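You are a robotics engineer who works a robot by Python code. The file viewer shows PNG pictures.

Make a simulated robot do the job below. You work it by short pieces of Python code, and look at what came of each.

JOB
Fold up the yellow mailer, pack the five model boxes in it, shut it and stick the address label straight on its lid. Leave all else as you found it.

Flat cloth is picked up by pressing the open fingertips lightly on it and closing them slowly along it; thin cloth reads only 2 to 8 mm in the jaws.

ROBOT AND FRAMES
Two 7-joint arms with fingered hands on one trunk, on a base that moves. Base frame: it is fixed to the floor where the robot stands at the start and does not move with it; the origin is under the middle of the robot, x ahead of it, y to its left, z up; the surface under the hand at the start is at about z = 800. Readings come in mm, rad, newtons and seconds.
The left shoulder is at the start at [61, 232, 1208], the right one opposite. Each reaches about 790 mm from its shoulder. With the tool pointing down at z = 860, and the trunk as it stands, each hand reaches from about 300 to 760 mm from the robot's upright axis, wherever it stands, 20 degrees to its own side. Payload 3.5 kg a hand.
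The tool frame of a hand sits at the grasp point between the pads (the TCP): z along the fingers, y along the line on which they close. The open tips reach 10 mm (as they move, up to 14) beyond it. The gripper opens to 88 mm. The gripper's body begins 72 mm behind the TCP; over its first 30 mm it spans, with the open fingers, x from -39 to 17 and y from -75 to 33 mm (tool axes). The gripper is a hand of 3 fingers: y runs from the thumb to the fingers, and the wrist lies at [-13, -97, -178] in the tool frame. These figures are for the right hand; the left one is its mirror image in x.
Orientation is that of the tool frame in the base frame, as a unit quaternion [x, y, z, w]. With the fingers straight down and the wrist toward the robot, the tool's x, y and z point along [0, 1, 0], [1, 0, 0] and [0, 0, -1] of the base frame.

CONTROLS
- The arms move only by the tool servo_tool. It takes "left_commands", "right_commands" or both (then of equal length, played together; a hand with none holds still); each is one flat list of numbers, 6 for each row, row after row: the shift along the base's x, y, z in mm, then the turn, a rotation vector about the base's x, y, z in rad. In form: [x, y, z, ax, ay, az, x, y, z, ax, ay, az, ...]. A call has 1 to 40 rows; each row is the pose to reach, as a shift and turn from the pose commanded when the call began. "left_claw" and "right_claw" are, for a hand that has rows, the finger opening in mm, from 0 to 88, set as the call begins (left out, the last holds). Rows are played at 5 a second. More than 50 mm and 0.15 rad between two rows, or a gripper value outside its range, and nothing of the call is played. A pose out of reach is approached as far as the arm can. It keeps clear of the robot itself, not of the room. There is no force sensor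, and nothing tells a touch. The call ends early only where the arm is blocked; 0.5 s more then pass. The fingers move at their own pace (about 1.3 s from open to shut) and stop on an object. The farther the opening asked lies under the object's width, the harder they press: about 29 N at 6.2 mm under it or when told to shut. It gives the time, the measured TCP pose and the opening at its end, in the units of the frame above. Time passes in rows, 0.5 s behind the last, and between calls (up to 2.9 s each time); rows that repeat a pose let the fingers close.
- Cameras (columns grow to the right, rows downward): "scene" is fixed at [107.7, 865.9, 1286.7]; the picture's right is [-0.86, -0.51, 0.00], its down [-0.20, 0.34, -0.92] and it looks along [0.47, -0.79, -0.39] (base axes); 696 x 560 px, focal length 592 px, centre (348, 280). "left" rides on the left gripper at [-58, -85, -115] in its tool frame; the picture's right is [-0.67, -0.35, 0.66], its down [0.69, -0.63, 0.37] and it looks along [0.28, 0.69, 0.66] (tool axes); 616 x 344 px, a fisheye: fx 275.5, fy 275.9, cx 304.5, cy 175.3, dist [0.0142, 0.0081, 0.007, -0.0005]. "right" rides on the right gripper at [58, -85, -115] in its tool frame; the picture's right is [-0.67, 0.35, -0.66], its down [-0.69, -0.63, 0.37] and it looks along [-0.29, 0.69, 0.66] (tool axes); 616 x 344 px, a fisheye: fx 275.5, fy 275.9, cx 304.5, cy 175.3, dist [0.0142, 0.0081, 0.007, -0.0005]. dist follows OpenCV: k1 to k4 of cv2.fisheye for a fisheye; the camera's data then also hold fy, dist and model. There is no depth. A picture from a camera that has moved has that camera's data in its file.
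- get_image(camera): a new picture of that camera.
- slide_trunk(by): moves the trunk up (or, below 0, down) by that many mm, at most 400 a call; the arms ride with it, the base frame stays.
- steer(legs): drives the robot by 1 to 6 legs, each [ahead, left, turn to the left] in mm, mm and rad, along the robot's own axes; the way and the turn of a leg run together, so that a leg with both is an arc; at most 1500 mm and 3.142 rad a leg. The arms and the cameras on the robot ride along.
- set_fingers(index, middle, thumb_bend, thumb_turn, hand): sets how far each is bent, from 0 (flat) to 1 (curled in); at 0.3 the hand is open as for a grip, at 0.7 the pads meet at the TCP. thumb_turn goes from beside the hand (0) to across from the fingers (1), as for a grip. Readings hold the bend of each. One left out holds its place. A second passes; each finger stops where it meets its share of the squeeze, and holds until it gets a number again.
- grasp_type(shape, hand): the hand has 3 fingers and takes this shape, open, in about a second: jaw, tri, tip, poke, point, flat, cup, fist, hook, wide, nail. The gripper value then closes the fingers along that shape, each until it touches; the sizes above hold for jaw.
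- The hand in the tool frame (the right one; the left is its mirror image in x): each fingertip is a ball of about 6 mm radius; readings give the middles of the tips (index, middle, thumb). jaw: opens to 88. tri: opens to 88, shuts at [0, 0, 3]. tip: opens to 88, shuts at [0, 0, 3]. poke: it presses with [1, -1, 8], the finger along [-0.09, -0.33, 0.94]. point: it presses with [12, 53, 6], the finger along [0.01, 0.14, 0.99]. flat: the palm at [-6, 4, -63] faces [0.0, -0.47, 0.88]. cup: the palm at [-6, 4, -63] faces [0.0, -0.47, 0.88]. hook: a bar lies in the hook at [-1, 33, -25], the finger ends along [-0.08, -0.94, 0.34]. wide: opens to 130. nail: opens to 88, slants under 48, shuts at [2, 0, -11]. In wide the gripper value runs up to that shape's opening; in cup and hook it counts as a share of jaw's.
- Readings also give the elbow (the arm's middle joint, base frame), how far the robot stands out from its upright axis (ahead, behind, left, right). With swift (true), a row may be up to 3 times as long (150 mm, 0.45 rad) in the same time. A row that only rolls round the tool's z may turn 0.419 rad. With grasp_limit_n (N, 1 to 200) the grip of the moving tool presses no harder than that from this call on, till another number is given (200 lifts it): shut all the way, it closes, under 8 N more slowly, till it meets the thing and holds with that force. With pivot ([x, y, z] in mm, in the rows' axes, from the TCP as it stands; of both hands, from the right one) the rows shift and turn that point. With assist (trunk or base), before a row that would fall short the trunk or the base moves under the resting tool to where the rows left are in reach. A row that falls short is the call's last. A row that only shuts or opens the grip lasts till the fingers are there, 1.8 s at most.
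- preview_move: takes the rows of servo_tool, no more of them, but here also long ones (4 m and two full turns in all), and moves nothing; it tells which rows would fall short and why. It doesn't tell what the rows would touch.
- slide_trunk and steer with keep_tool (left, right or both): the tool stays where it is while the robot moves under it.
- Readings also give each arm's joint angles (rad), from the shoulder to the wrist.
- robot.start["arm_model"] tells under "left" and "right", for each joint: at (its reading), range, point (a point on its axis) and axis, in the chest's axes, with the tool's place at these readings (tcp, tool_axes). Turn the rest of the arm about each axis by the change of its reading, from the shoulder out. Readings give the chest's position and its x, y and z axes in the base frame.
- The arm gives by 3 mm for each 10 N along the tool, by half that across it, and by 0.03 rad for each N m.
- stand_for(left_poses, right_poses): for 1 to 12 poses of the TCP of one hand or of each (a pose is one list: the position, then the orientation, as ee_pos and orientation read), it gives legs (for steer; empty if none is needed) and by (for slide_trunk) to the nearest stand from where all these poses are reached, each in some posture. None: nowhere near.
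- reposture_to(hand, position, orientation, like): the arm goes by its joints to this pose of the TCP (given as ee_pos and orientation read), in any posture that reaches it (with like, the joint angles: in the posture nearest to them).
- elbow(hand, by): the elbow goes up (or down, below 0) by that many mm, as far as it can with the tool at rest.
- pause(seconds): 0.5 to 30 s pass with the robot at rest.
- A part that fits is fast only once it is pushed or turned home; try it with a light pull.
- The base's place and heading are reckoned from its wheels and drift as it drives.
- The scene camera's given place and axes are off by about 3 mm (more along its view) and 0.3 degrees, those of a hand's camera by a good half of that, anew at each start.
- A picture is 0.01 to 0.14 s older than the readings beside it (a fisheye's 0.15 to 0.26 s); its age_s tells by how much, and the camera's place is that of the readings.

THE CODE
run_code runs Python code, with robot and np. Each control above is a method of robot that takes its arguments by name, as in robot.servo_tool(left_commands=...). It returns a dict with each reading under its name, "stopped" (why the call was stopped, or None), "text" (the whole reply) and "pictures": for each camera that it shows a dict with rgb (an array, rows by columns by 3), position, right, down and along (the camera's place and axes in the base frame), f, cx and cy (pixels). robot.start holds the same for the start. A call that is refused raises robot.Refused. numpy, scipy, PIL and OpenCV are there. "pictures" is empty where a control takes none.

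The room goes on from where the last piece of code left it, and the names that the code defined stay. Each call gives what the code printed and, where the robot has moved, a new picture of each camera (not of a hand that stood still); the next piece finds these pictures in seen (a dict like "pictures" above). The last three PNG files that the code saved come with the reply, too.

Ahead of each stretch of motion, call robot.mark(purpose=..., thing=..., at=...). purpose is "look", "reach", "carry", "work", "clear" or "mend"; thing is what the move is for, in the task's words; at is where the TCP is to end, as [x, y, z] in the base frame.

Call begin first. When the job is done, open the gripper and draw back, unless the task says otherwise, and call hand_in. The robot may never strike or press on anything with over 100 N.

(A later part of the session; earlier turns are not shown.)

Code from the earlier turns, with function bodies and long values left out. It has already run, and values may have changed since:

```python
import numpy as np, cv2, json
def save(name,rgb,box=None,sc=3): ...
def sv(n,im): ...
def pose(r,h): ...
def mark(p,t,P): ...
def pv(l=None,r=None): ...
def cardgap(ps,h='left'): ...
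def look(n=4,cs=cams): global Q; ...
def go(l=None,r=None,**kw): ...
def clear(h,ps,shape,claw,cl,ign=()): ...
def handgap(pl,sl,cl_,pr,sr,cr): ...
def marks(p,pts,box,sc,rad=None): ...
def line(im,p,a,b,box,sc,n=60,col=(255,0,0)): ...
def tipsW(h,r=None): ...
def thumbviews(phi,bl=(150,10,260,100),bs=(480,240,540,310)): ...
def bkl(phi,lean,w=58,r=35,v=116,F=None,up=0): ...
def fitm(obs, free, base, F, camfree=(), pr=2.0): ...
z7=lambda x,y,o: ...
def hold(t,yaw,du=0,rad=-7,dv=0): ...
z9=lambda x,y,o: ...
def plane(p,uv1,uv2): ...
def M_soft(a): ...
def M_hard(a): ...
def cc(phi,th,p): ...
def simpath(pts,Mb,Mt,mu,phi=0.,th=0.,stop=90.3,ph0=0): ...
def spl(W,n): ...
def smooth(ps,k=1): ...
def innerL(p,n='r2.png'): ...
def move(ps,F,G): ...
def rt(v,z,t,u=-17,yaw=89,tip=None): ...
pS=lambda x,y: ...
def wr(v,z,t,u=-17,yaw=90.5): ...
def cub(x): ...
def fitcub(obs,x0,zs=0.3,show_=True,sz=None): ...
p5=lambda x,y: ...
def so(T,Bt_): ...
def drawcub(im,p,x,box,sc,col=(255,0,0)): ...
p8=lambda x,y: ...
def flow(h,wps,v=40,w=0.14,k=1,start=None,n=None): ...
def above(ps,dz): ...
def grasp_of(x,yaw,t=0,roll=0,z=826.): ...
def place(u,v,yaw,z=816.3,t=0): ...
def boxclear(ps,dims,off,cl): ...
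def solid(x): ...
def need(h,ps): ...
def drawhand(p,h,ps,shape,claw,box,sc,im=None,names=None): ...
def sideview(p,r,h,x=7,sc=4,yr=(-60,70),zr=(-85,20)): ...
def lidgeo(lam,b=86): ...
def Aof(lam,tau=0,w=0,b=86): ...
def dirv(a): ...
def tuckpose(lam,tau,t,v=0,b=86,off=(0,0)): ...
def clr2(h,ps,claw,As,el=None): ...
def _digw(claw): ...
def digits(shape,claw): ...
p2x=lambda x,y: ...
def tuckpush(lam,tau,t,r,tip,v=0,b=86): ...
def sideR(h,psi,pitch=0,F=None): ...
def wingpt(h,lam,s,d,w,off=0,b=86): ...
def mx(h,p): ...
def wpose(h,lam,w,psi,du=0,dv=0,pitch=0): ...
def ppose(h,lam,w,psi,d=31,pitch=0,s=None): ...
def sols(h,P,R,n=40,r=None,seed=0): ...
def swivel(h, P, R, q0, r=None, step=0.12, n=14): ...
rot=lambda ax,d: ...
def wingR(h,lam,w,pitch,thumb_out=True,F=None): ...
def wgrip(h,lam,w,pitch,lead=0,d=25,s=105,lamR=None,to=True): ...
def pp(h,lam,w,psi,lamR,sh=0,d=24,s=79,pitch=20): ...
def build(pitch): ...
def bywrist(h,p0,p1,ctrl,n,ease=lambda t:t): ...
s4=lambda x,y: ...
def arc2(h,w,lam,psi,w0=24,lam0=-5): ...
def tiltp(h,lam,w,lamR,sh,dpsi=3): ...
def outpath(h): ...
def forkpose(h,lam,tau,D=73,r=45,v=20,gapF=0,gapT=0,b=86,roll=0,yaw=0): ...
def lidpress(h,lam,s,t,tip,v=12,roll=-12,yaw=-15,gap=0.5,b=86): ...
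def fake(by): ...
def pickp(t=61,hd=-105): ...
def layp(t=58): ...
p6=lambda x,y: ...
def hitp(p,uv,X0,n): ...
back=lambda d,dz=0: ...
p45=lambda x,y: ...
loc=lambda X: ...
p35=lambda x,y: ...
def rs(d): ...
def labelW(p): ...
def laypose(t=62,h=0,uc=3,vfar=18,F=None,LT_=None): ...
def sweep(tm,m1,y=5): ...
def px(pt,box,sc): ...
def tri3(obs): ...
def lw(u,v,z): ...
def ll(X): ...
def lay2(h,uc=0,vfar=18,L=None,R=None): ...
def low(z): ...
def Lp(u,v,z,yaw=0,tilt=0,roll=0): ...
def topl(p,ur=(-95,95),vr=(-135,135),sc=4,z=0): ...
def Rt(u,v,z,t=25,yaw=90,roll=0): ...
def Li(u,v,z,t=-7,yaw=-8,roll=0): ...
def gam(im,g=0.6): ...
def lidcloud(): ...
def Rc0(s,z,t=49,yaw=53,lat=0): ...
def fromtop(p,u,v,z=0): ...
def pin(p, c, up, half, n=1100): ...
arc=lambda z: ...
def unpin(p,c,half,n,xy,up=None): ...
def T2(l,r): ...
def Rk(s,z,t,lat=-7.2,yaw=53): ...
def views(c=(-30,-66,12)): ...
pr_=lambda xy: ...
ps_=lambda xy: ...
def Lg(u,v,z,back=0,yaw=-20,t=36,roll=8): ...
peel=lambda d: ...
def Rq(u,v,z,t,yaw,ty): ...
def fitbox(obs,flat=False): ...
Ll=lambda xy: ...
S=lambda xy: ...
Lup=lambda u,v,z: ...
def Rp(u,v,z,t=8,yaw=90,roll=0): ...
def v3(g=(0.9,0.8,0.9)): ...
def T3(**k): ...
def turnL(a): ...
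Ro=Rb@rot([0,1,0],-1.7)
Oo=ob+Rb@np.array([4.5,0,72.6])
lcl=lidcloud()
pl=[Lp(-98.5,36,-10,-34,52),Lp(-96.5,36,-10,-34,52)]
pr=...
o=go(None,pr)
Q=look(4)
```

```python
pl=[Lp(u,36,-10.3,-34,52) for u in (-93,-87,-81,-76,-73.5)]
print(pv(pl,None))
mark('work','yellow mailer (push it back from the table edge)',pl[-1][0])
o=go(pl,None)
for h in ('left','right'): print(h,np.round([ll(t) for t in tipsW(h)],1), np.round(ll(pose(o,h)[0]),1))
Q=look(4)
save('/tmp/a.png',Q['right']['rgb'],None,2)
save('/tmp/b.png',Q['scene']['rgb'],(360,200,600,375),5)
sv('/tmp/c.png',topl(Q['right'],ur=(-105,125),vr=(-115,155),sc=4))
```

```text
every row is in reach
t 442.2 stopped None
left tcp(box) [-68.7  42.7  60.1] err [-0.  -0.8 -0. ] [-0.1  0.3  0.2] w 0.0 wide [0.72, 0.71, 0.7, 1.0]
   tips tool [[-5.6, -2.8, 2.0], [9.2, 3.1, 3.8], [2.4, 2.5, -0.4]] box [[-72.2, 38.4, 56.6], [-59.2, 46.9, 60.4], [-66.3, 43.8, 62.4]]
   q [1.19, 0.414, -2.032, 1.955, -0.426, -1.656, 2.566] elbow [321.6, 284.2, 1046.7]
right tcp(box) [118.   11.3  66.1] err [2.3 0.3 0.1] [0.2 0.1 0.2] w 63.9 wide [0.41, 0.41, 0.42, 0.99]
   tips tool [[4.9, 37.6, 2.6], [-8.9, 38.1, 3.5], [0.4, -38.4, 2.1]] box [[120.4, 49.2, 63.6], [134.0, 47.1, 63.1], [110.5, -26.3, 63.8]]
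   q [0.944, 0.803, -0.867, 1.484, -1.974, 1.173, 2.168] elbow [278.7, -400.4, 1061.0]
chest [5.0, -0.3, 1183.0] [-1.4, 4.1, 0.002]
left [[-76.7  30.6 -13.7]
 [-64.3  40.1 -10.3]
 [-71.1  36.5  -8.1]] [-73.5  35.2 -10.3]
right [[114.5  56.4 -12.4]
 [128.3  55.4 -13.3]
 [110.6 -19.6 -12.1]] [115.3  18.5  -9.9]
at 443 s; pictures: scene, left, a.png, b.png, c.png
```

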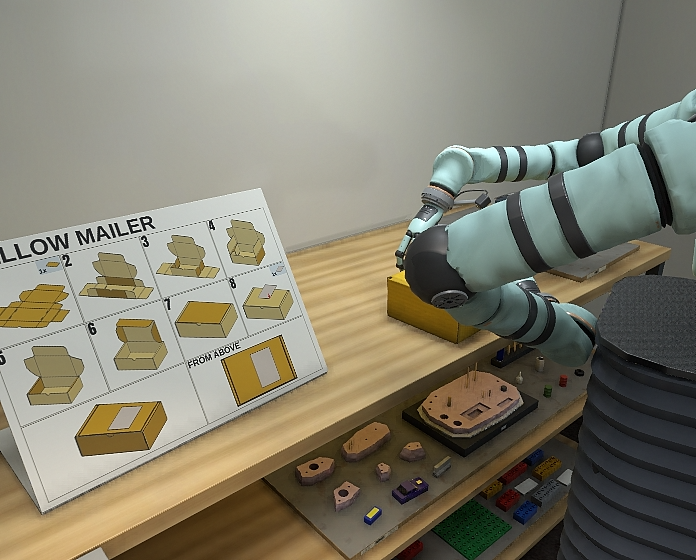

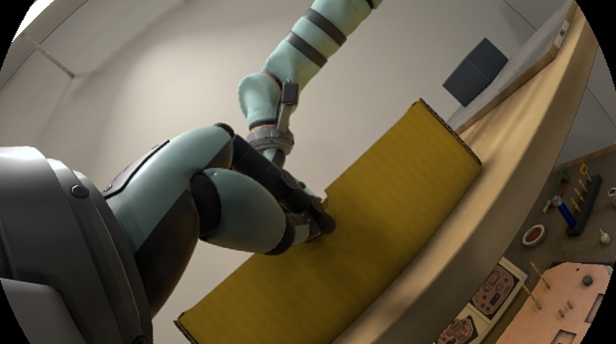

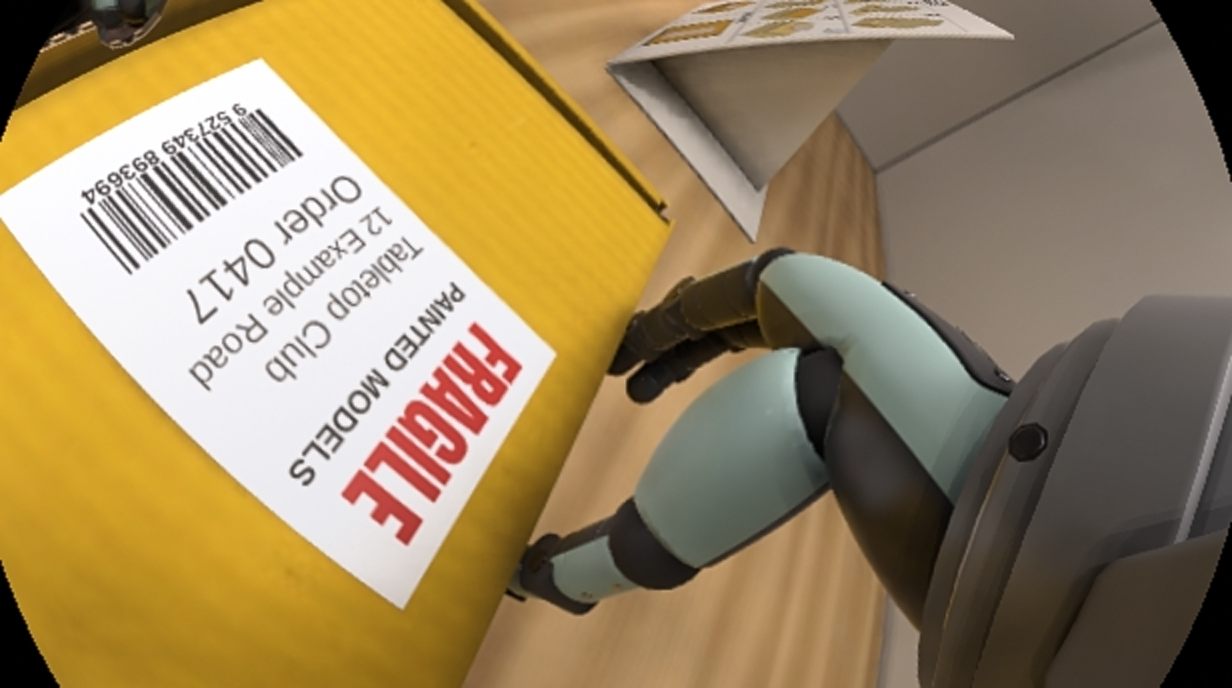

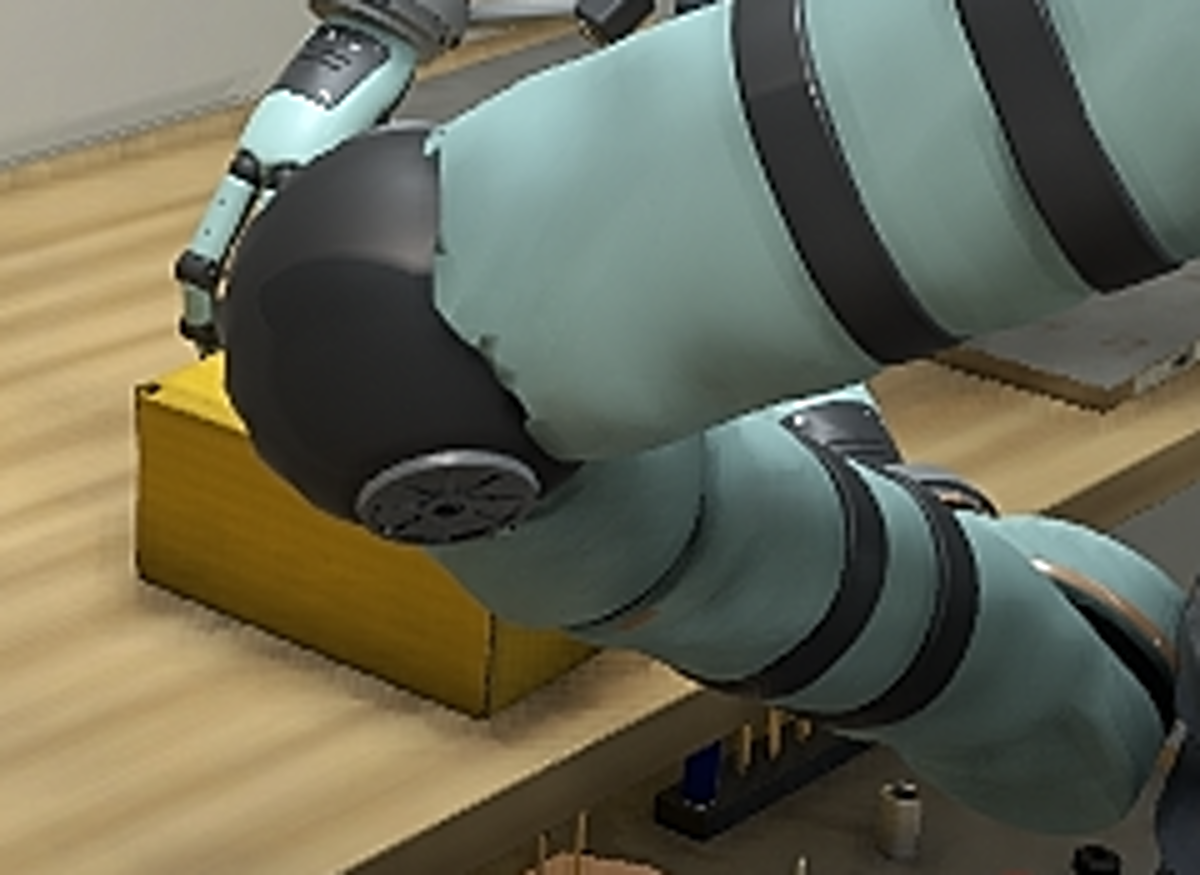

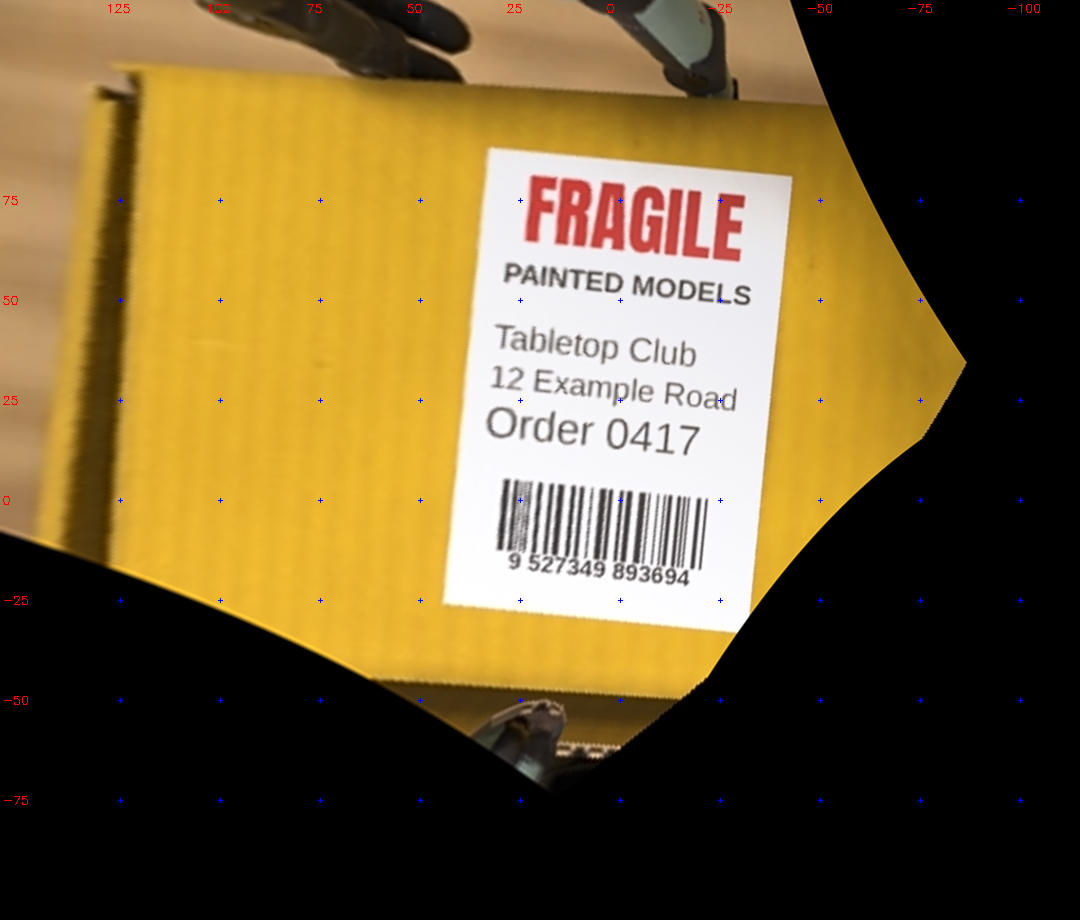

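```python
pl=[Lp(u,36,-10.3,-34,52) for u in (-72,-70.5,-70)]
pr=[Rp(u,18,-10,0,83.5) for u in (111.5,110,109)]
mark('work','yellow mailer (press the lid home between the hands)',pr[-1][0])
o=go(pl,pr)
for h in ('left','right'): print(h,np.round([ll(t) for t in tipsW(h)],1), np.round(ll(pose(o,h)[0]),1))
Q=look(4)
save('/tmp/a.png',Q['left']['rgb'],None,2)
save('/tmp/b.png',Q['scene']['rgb'],(360,200,600,375),5)
sv('/tmp/c.png',topl(Q['right'],ur=(-105,125),vr=(-115,155),sc=4))
```

```text
t 444.1 stopped None
left tcp(box) [-67.5  42.4  60.1] err [-2.3 -0.8 -0.1] [-0.1  0.3  0.2] w 0.0 wide [0.72, 0.71, 0.7, 1.0]
   tips tool [[-5.6, -3.0, 1.4], [10.6, 3.5, 4.1], [3.8, 1.3, 1.3]] box [[-71.5, 38.5, 56.8], [-56.7, 47.4, 60.6], [-63.7, 44.3, 60.4]]
   q [1.192, 0.414, -2.032, 1.95, -0.429, -1.649, 2.569] elbow [322.3, 281.0, 1046.6]
right tcp(box) [114.8  11.9  66.9] err [3.  0.6 1.1] [ 0.3 -0.  -0.2] w 63.5 wide [0.4, 0.41, 0.42, 0.99]
   tips tool [[3.8, 38.9, 2.5], [-8.9, 38.1, 3.5], [-1.4, -38.4, 2.3]] box [[118.6, 50.8, 64.6], [131.0, 47.5, 64.0], [108.8, -26.1, 64.3]]
   q [0.937, 0.806, -0.866, 1.501, -1.983, 1.168, 2.185] elbow [276.1, -403.0, 1059.4]
chest [4.8, -0.6, 1183.1] [-1.4, 4.1, 0.002]
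left [[-76.   30.8 -13.6]
 [-61.9  40.8 -10.2]
 [-68.6  37.1 -10.2]] [-72.2  35.  -10.4]
right [[112.7  57.9 -11.3]
 [125.3  55.6 -12.3]
 [108.9 -19.5 -11.5]] [112.   18.8  -9. ]
at 445 s; pictures: scene, right, a.png, b.png, c.png
```

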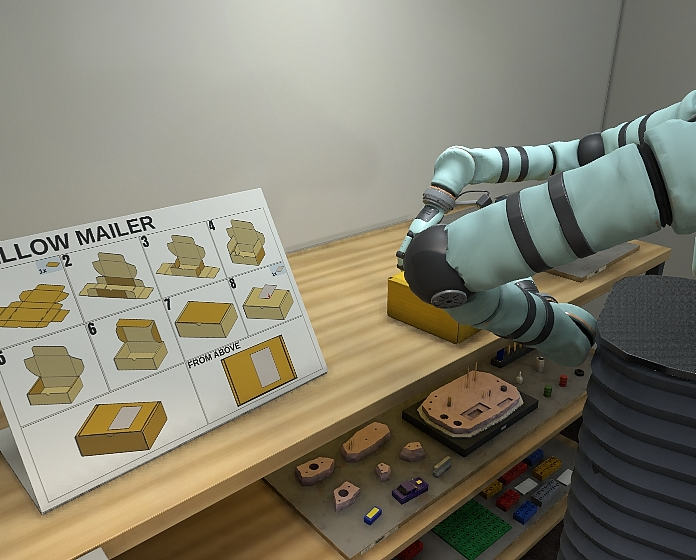

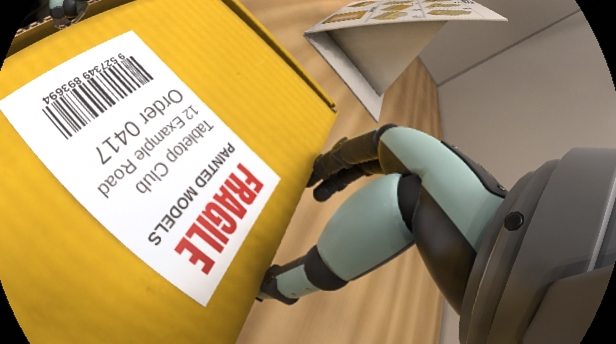

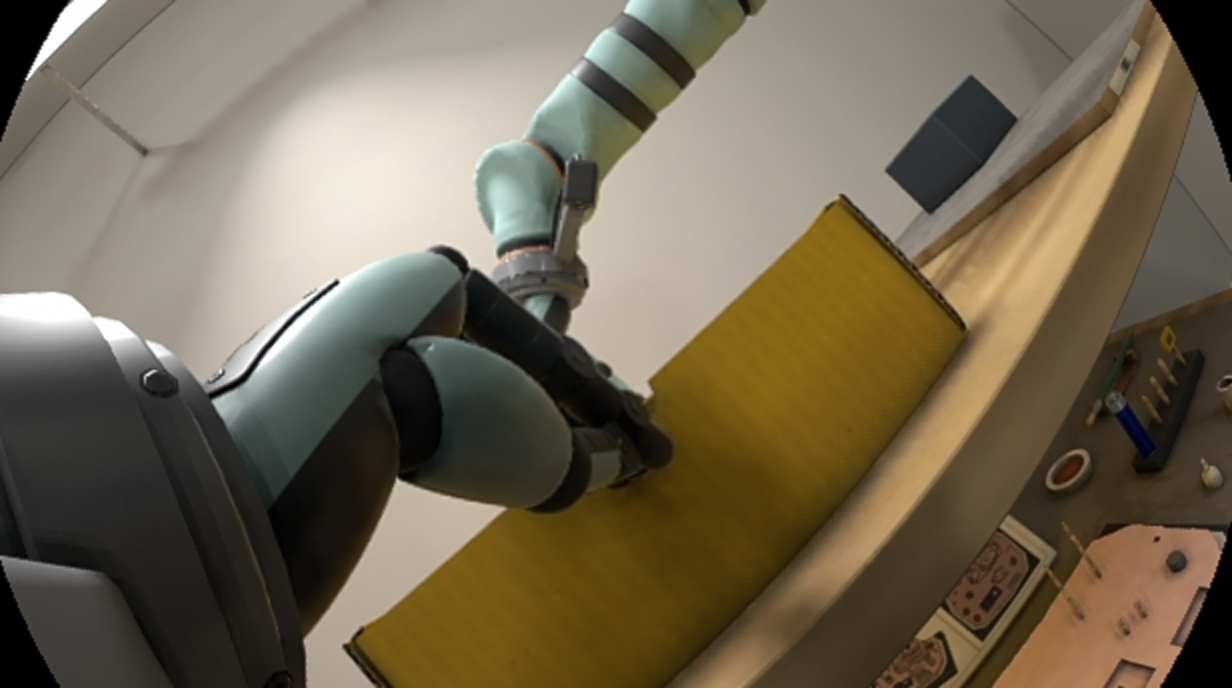

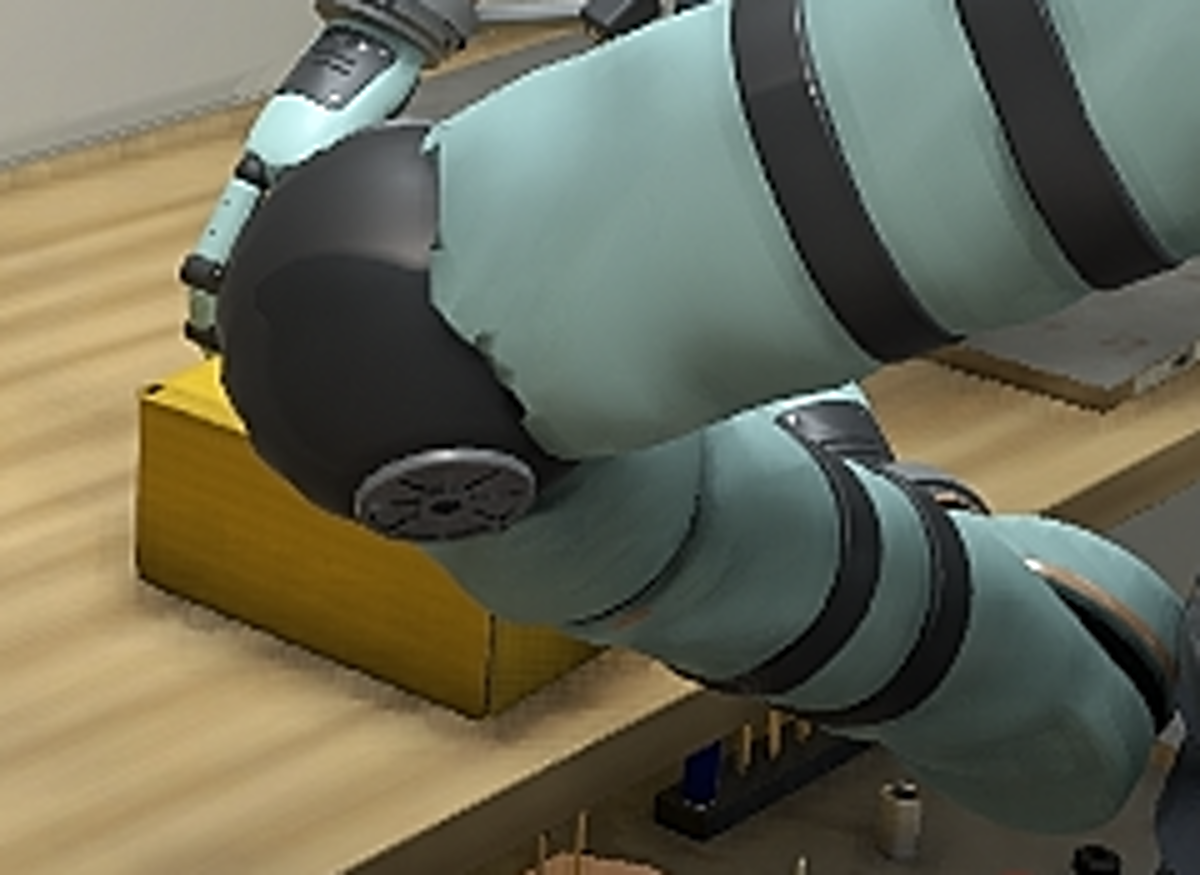

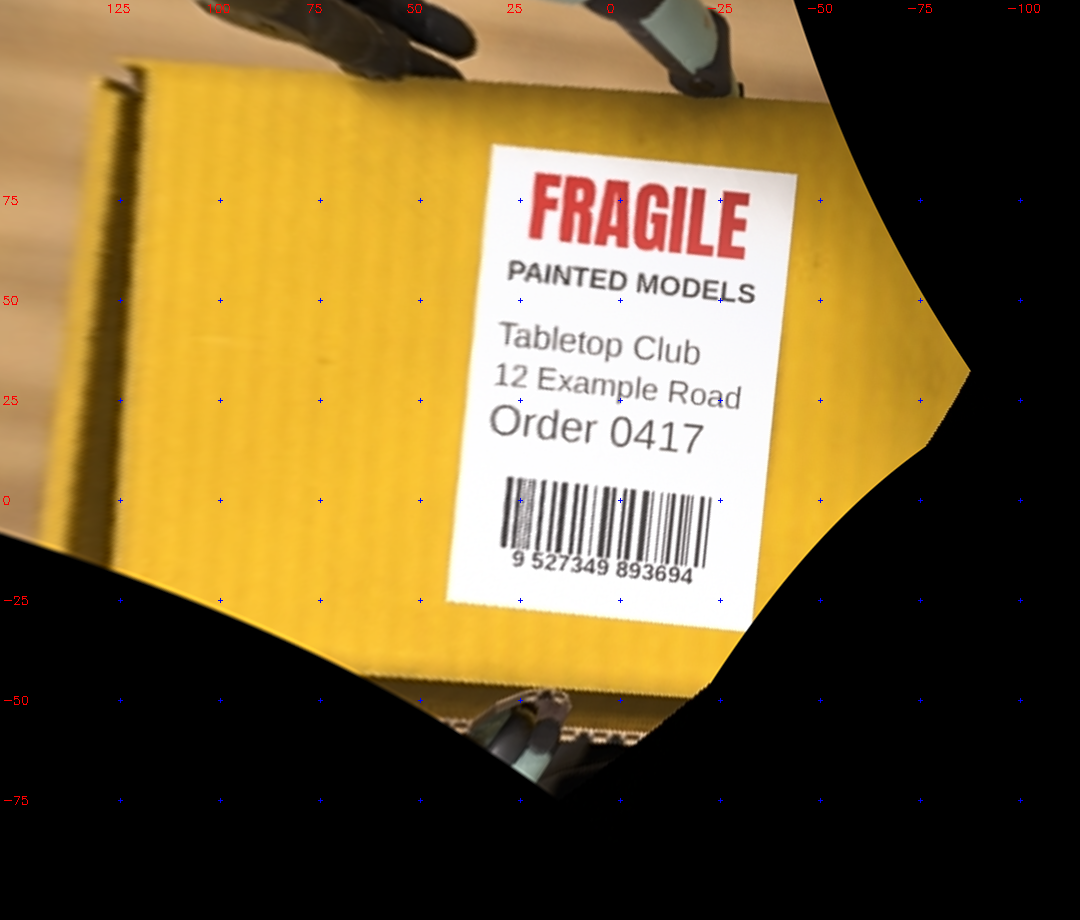

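```python
pl=[Lp(u,36,-10.3,-34,52) for u in (-69.3,-68.5,-68)]
pr=[Rp(u,18,-10,0,83.5) for u in (107.5,106,105)]
o=go(pl,pr)
for h in ('left','right'): print(h,np.round([ll(t) for t in tipsW(h)],1), np.round(ll(pose(o,h)[0]),1))
Q=look(4)
save('/tmp/a.png',Q['left']['rgb'],None,2)
save('/tmp/b.png',Q['scene']['rgb'],(360,200,600,375),5)
sv('/tmp/c.png',topl(Q['right'],ur=(-105,125),vr=(-115,155),sc=4))
```

```text
t 447.8 stopped None
left tcp(box) [-64.8  44.4  61.1] err [-1.6  1.3  0.8] [-0.1  0.2  0.3] w 0.0 wide [0.72, 0.71, 0.7, 1.0]
   tips tool [[-4.3, -1.8, 1.8], [8.6, 2.3, 3.0], [2.0, 1.3, 1.6]] box [[-67.1, 40.8, 58.5], [-56.5, 48.8, 61.3], [-61.9, 44.7, 61.2]]
   q [1.194, 0.417, -2.03, 1.948, -0.433, -1.646, 2.573] elbow [322.8, 279.2, 1048.3]
right tcp(box) [110.3  12.1  65.6] err [ 2.5  0.5 -0.1] [ 0.3  0.1 -0.2] w 64.9 wide [0.41, 0.41, 0.4, 0.99]
   tips tool [[3.6, 36.9, 4.3], [-8.6, 37.4, 3.0], [-1.5, -37.1, 2.9]] box [[114.0, 49.0, 61.5], [126.1, 47.2, 63.1], [104.7, -24.6, 62.4]]
   q [0.93, 0.813, -0.866, 1.52, -1.99, 1.164, 2.199] elbow [276.4, -404.8, 1061.0]
chest [4.6, -0.3, 1183.1] [-1.4, 4.1, 0.002]
left [[-71.8  33.5 -11.9]
 [-61.7  42.3  -9.5]
 [-66.8  37.7  -9.4]] [-69.7  37.2  -9.4]
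right [[108.2  55.8 -14.3]
 [120.4  54.9 -13. ]
 [104.6 -18.3 -13.3]] [107.5  18.7 -10.2]
at 448 s; pictures: scene, right, a.png, b.png, c.png
```

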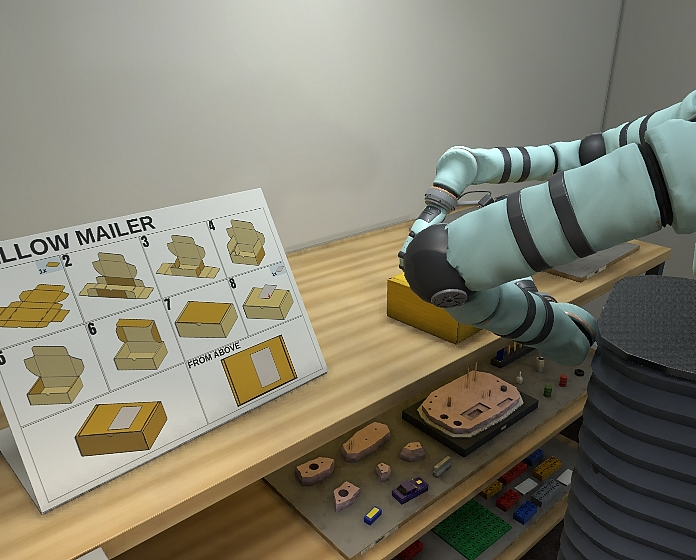

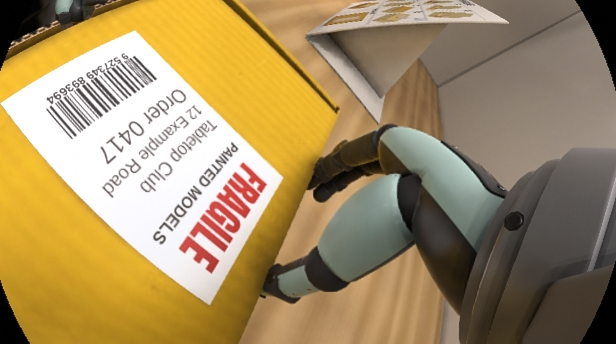

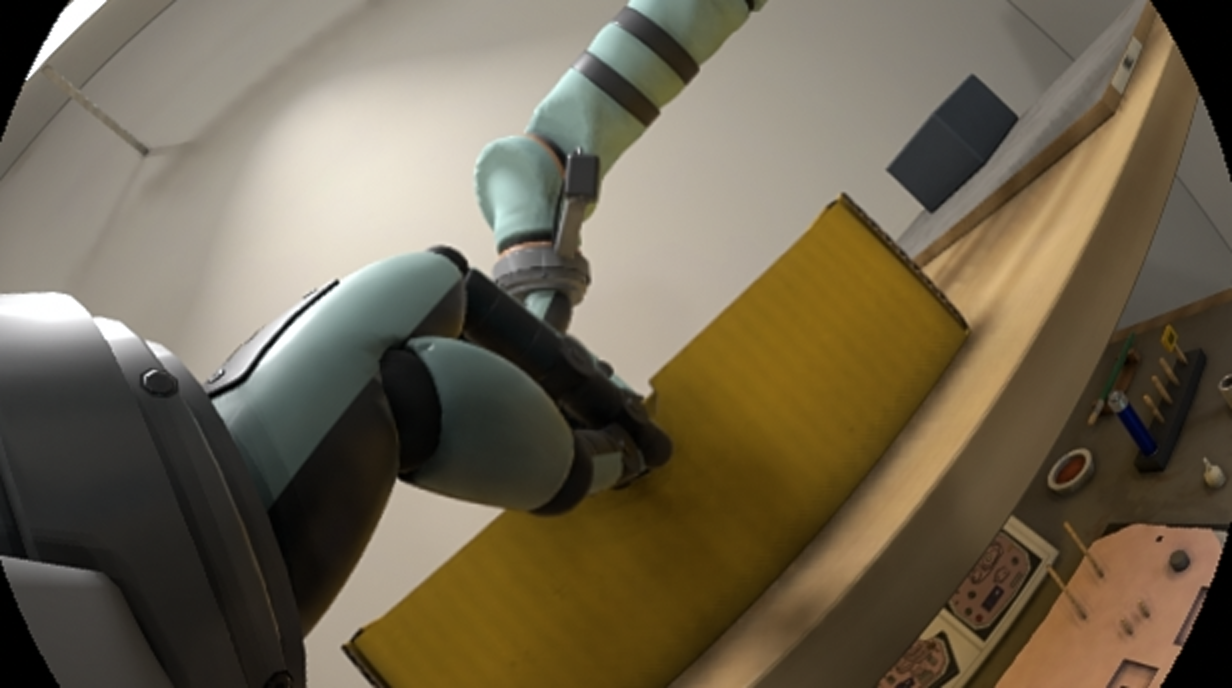

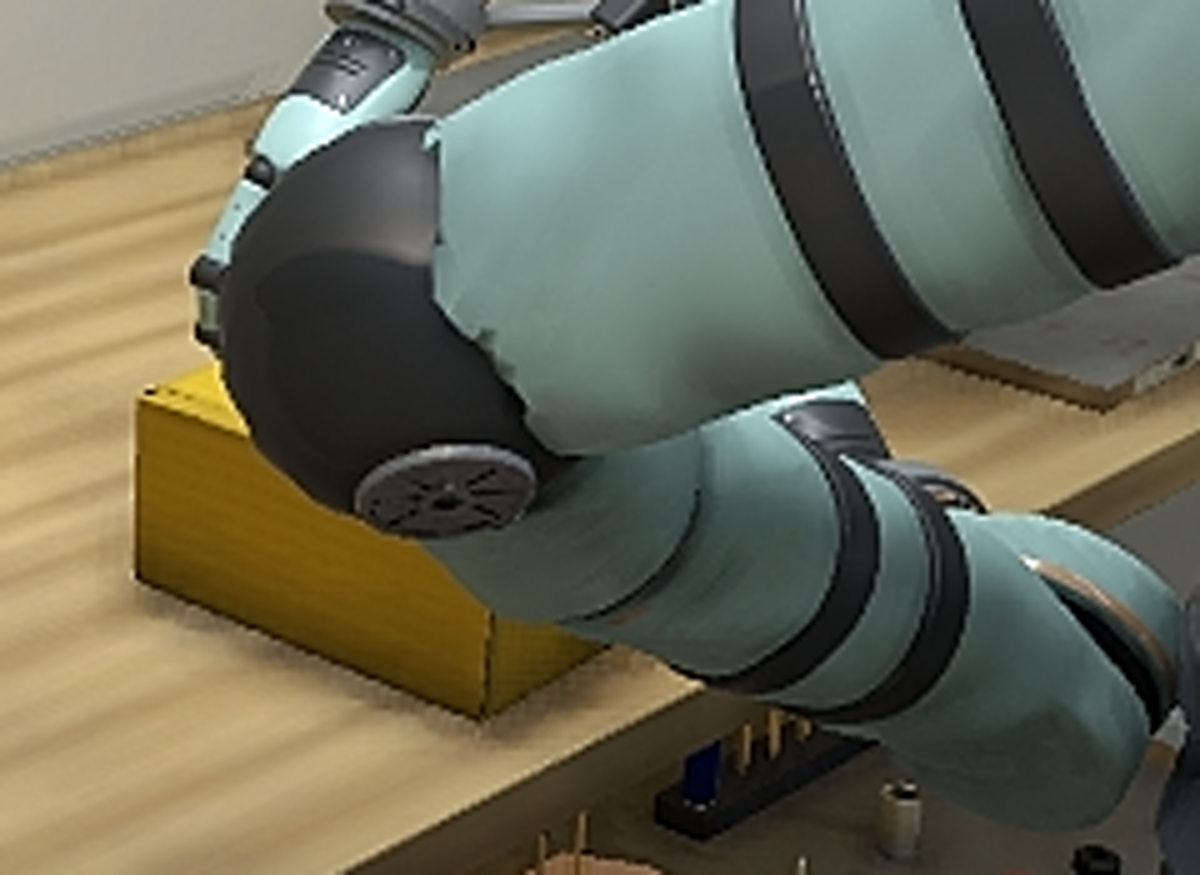

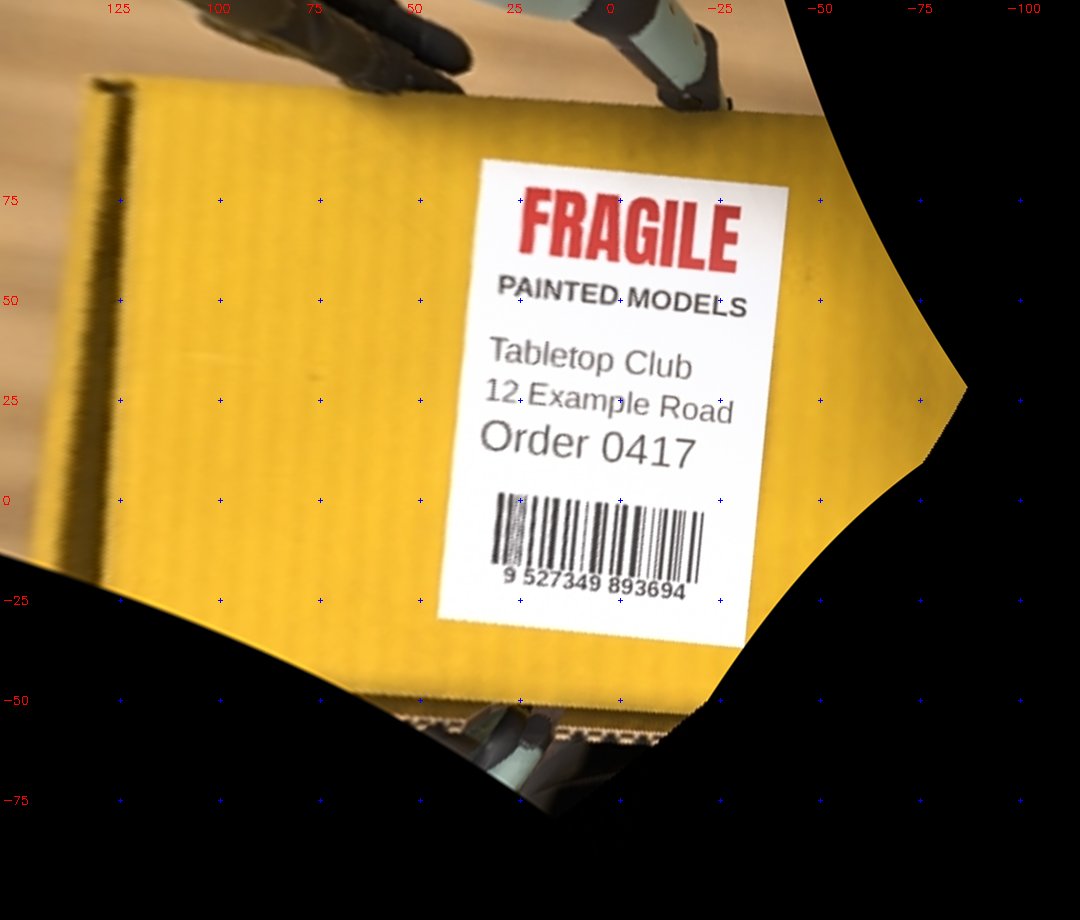

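```python
pr=[Rp(110,18,-10,0,83.5)]+flow('right',[Rp(119,17,0,0,83.5),Rp(116,8,45,0,84),Rp(70,-35,85,0,85),Rp(30,-70,95,0,85)],v=35,start=Rp(110,18,-10,0,83.5))
pl=[Lp(-73,36,-10,-34,52)]+flow('left',[Lp(-92,42,0,-34,50),Lp(-98,70,45,-34,42),Lp(-85,125,90,-34,33)],v=30,start=Lp(-73,36,-10,-34,52),n=len(pr)-1)
print(len(pl),len(pr),pv(pl,pr)); print(cardgap(pl)); print(min(handgap(pl,'wide',60,pr,'wide',65)))
print([np.round(ll(p[0])).tolist() for p in pl]); print([np.round(ll(p[0])).tolist() for p in pr])
# the mailer as it stands now
Oo_k,Ro_k=Oo.copy(),Ro.copy()
Oo=Oo_k+Ro_k@np.array([23,12,0.]); Ro=rot([0,0,1],-3.2)@Ro_k; cl2=lidcloud(); Oo,Ro=Oo_k,Ro_k
print(clear('left',pl,'wide',0,cl2)); print(clear('right',pr,'wide',65,cl2))
```

```text
7 7 every row is in reach
(np.float64(259.83715676814853), 'fore', 0)
(127, 'ix1', 'cam')
[[-73.0, 36.0, -10.0], [-88.0, 45.0, 4.0], [-95.0, 56.0, 23.0], [-96.0, 70.0, 42.0], [-94.0, 88.0, 59.0], [-89.0, 106.0, 75.0], [-85.0, 125.0, 90.0]]
[[110.0, 18.0, -10.0], [115.0, 13.0, 18.0], [110.0, 3.0, 44.0], [95.0, -12.0, 64.0], [75.0, -30.0, 78.0], [53.0, -50.0, 88.0], [30.0, -70.0, 95.0]]
[(-5, 'md1', np.str_('front')), (11, 'md1', np.str_('front')), (27, 'md1', np.str_('front')), (43, 'md1', np.str_('front')), (57, 'md1', np.str_('front')), (70, 'th1', np.str_('front')), (82, 'th1', np.str_('top'))]
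[(0, 'ix1', np.str_('lid')), (13, 'ix1', np.str_('lid')), (34, 'ix1', np.str_('lid')), (53, 'ix1', np.str_('lid')), (68, 'md1', np.str_('lid')), (77, 'th1', np.str_('top')), (83, 'th1', np.str_('top'))]
at 450 s; pictures: scene
```

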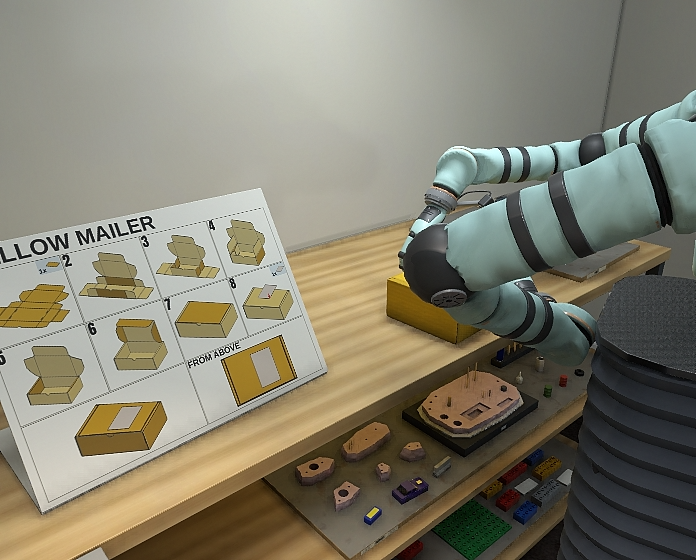

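```python
pr1=[Rp(111,18,-10,0,83.5),Rp(120,17,-7,0,83.5),Rp(123,14,8,0,83.5)]
pl1=[Lp(-73,36,-10,-34,52),Lp(-84,39,-7,-34,51),Lp(-95,48,10,-34,48)]
pr2=flow('right',[Rp(116,5,50,0,84),Rp(70,-35,85,0,85),Rp(30,-70,95,0,85)],v=35,start=pr1[-1])
pl2=flow('left',[Lp(-100,72,50,-34,42),Lp(-85,125,90,-34,33)],v=30,start=pl1[-1],n=len(pr2))
mark('clear','yellow mailer',pr2[-1][0])
o=go(pl1+pl2[:1],pr1+pr2[:1],quiet=True)
o=go(pl2[1:],pr2[1:],lc=88,rc=88)
Q=look(6)
save('/tmp/a.png',Q['left']['rgb'],None,2)
save('/tmp/b.png',Q['right']['rgb'],None,2)
save('/tmp/c.png',Q['scene']['rgb'],(360,200,600,375),5)
```

```text
t 454.1 stopped None
left tcp(box) [-76.3 134.3 159.9] err [-0.1  0.9 -0.1] [-0.   0.2 -0. ] w 87.9 wide [0.3, 0.3, 0.3, 0.97]
   tips tool [[-5.0, 49.9, 1.7], [9.8, 50.0, 3.4], [-0.3, -50.2, 0.2]] box [[-46.6, 103.8, 186.5], [-36.6, 114.8, 185.4], [-108.6, 160.1, 131.5]]
   q [1.548, 0.862, -1.983, 2.51, 0.01, -1.435, 2.34] elbow [330.7, 371.9, 1192.5]
right tcp(box) [ 24.7 -68.1 166.7] err [ 1.6  1.9 -1.7] [-0.   0.1 -0.1] w 82.1 wide [0.3, 0.3, 0.35, 0.97]
   tips tool [[5.0, 49.4, 2.3], [-9.5, 49.6, 3.0], [0.8, -49.9, 1.0]] box [[28.0, -18.6, 164.3], [42.3, -20.8, 164.1], [15.6, -117.2, 165.6]]
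   q [0.792, 1.239, -0.654, 2.019, -1.831, 1.264, 2.286] elbow [202.0, -499.4, 1124.4]
chest [3.0, -0.2, 1184.6] [-1.4, 4.1, 0.002]
at 455 s; pictures: scene, right, left, a.png, b.png, c.png
```

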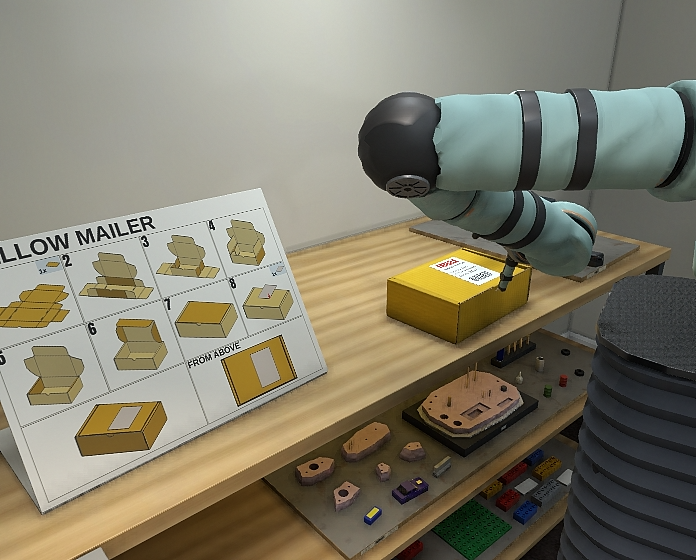

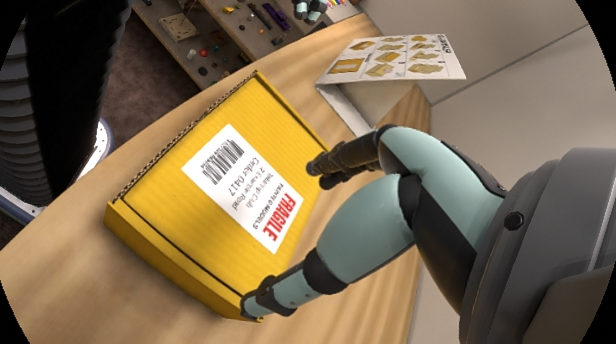

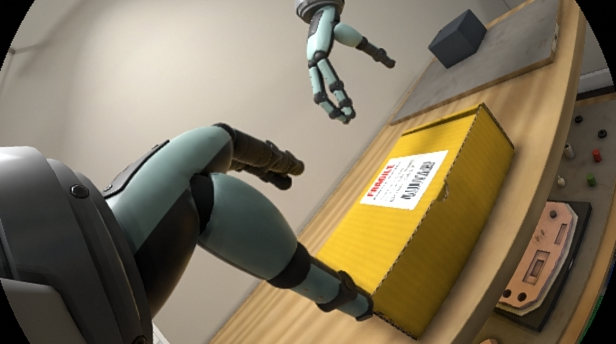

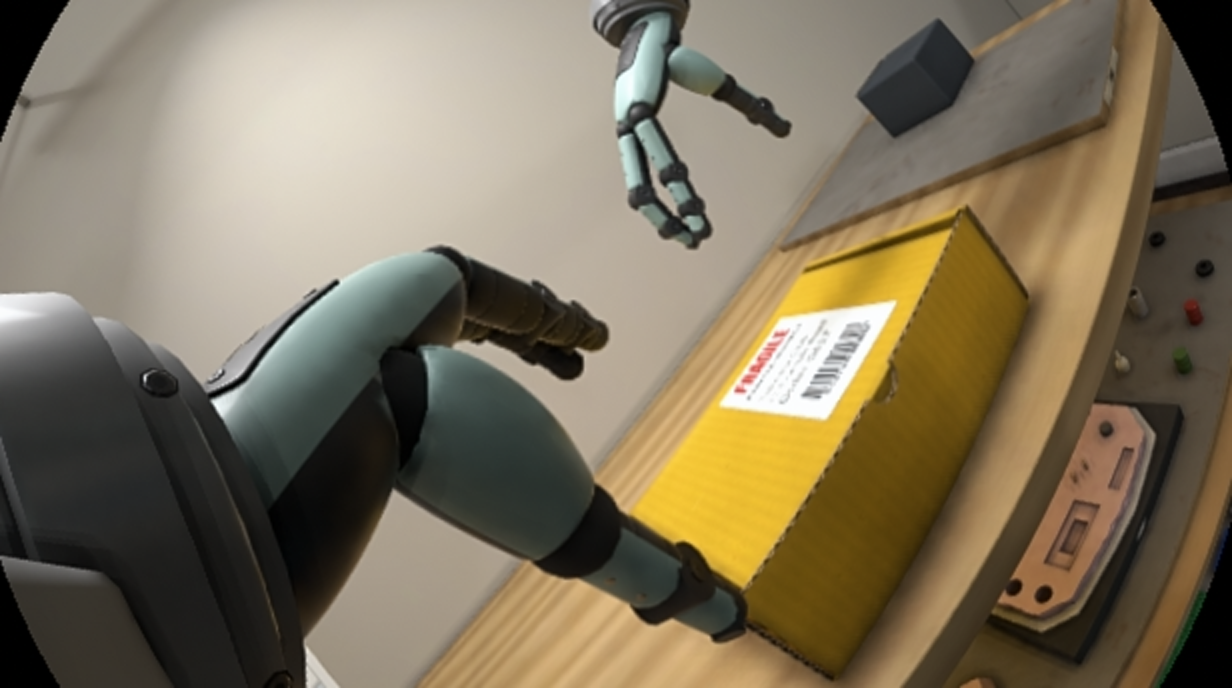

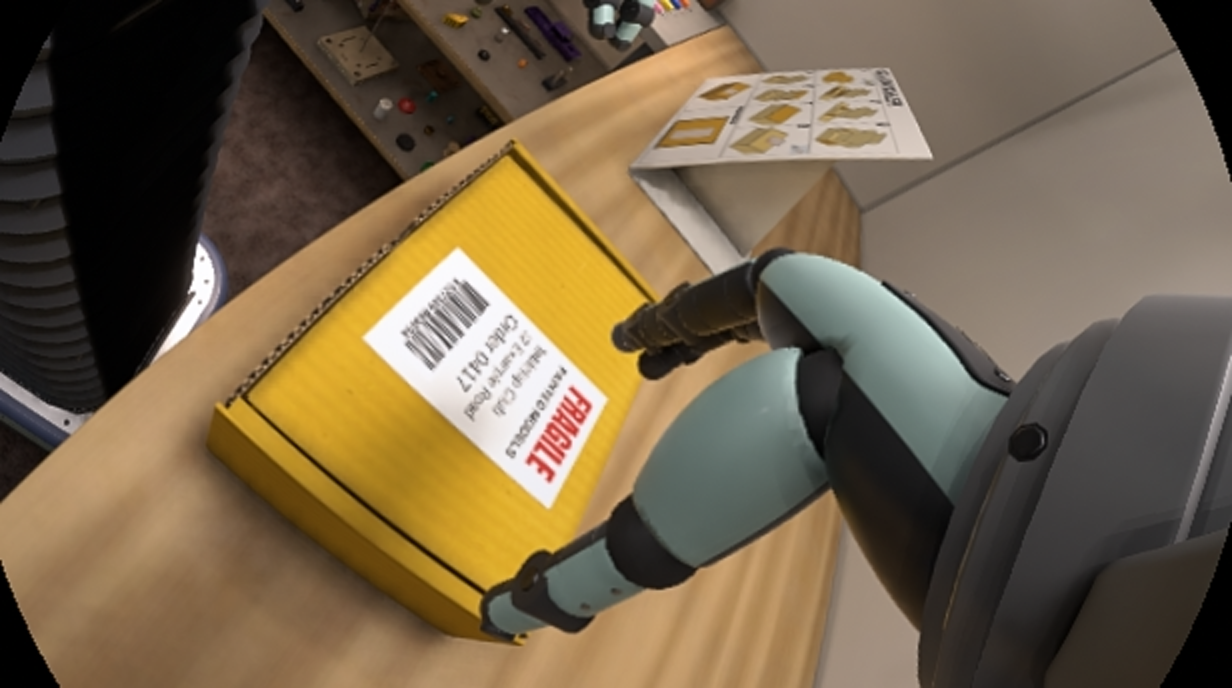

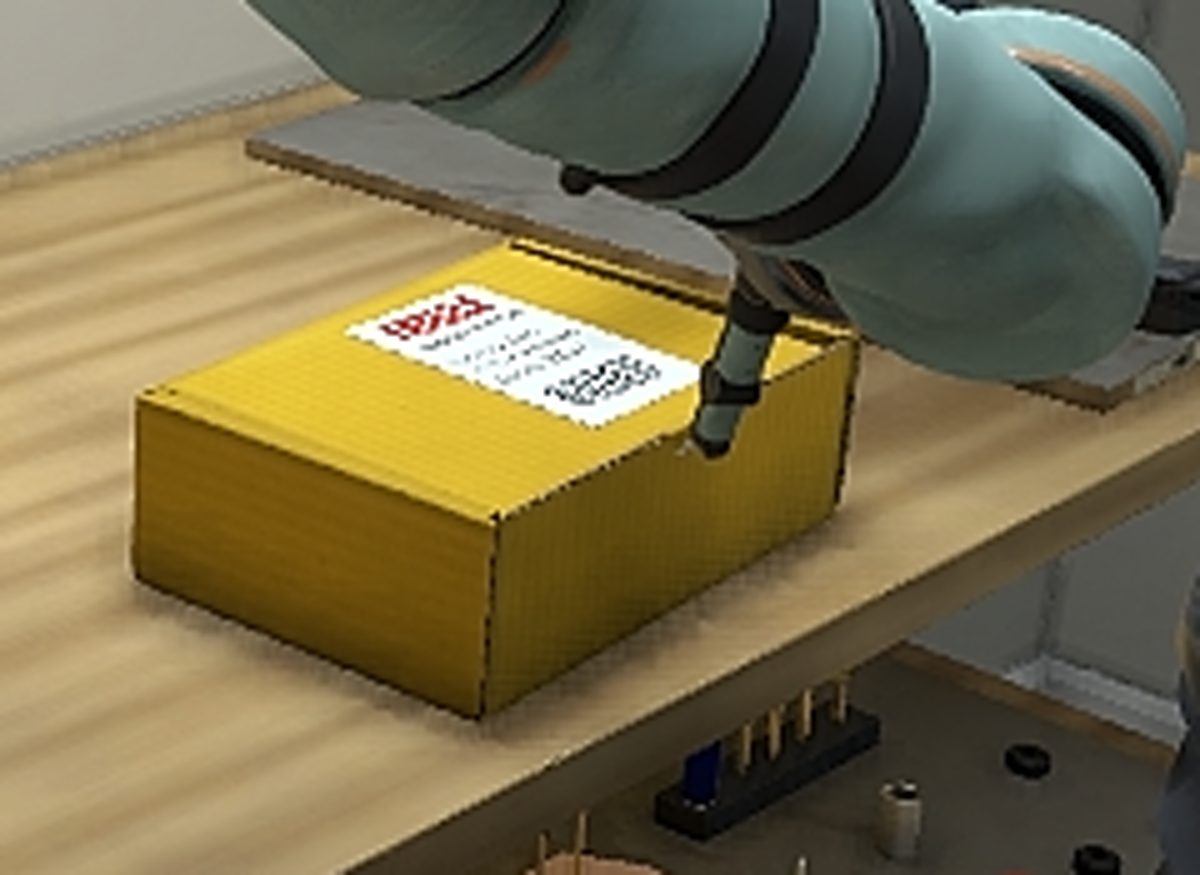

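```python
bs=(360,200,600,375); S_,L_,R_=Q['scene'],Q['left'],Q['right']
f2=lambda p: px(p,(0,0),2)
obs=[(S_,px((135,577),bs,5),(77.5,118.5,0)),(S_,px((478,719),bs,5),(-77.5,118.5,0)),(S_,px((137,397),bs,5),(77.5,118.5,75)),(S_,px((495,518),bs,5),(-77.5,118.5,75)),
     (S_,px((840,508),bs,5),(-77.5,-118.5,0)),(L_,f2((1028,297)),(-77.5,-118.5,0)),(L_,f2((966,206)),(-77.5,-118.5,75)),(R_,f2((216,404)),(-77.5,-118.5,75))]
ob,Rb,res=fitbox(obs,True); print(ob,np.degrees(np.arctan2(Rb[1,0],Rb[0,0])),res)
Ro=Rb@rot([0,1,0],-1.0); Oo=ob+Rb@np.array([0,0,73.]); lcl=lidcloud()
C={}
for n,a,b in [('FL',(458,247),(824,420)),('FR',(362,335),(896,301)),('BR',(550,508),(779,318)),('BL',(607,399),(720,406))]:
    X,e=tri3([(R_,f2(a)),(L_,f2(b))]); C[n]=Rb.T@(X-ob); print(n,np.round(C[n],1),e)
for a,b in (('FL','BL'),('FR','BR')):
    d=C[b]-C[a]; print(np.degrees(np.arctan2(d[1],d[0])),np.linalg.norm(d))
sv('/tmp/a.png',topl(R_,ur=(-100,100),vr=(-135,135),sc=4))
s0=robot.start['pictures']['scene']['rgb']
sv('/tmp/b.png',np.hstack([s0,S_['rgb']]))
sv('/tmp/c.png',pin(L_,lw(0,0,-20),np.array([0,0,1.]),(150,95)))
for h in ('left','right'): print(h,np.round([ll(t) for t in tipsW(h)],1))
```

```text
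[ 438.46400742 -116.75689837  800.        ] -14.594622517916727 [-0.3  0.6 -0.3  1.2  0.9 -1.4 -0.6  1.3 -2.2  2.3  1.7  0.8 -1.  -1.6 -1.3  1.5]
FL [-52.   23.7  72.8] [0.6, 0.9]
FR [-55.1 -51.4  72.8] [0.6, 0.9]
BR [ 59.2 -55.5  77. ] [0.8, 1.3]
BL [61.3 19.7 75.7] [1.2, 1.9]
-2.0705020981717936 113.37891369993032
-2.0224616697584428 114.42262116867711
left [[ -79.4   74.2  114.9]
 [ -71.2   86.6  113.6]
 [-150.2  120.6   61.1]]
right [[  12.3  -35.6   91.1]
 [  26.8  -35.6   90.6]
 [  14.9 -134.9   92.3]]
at 455 s; pictures: a.png, b.png, c.png
```

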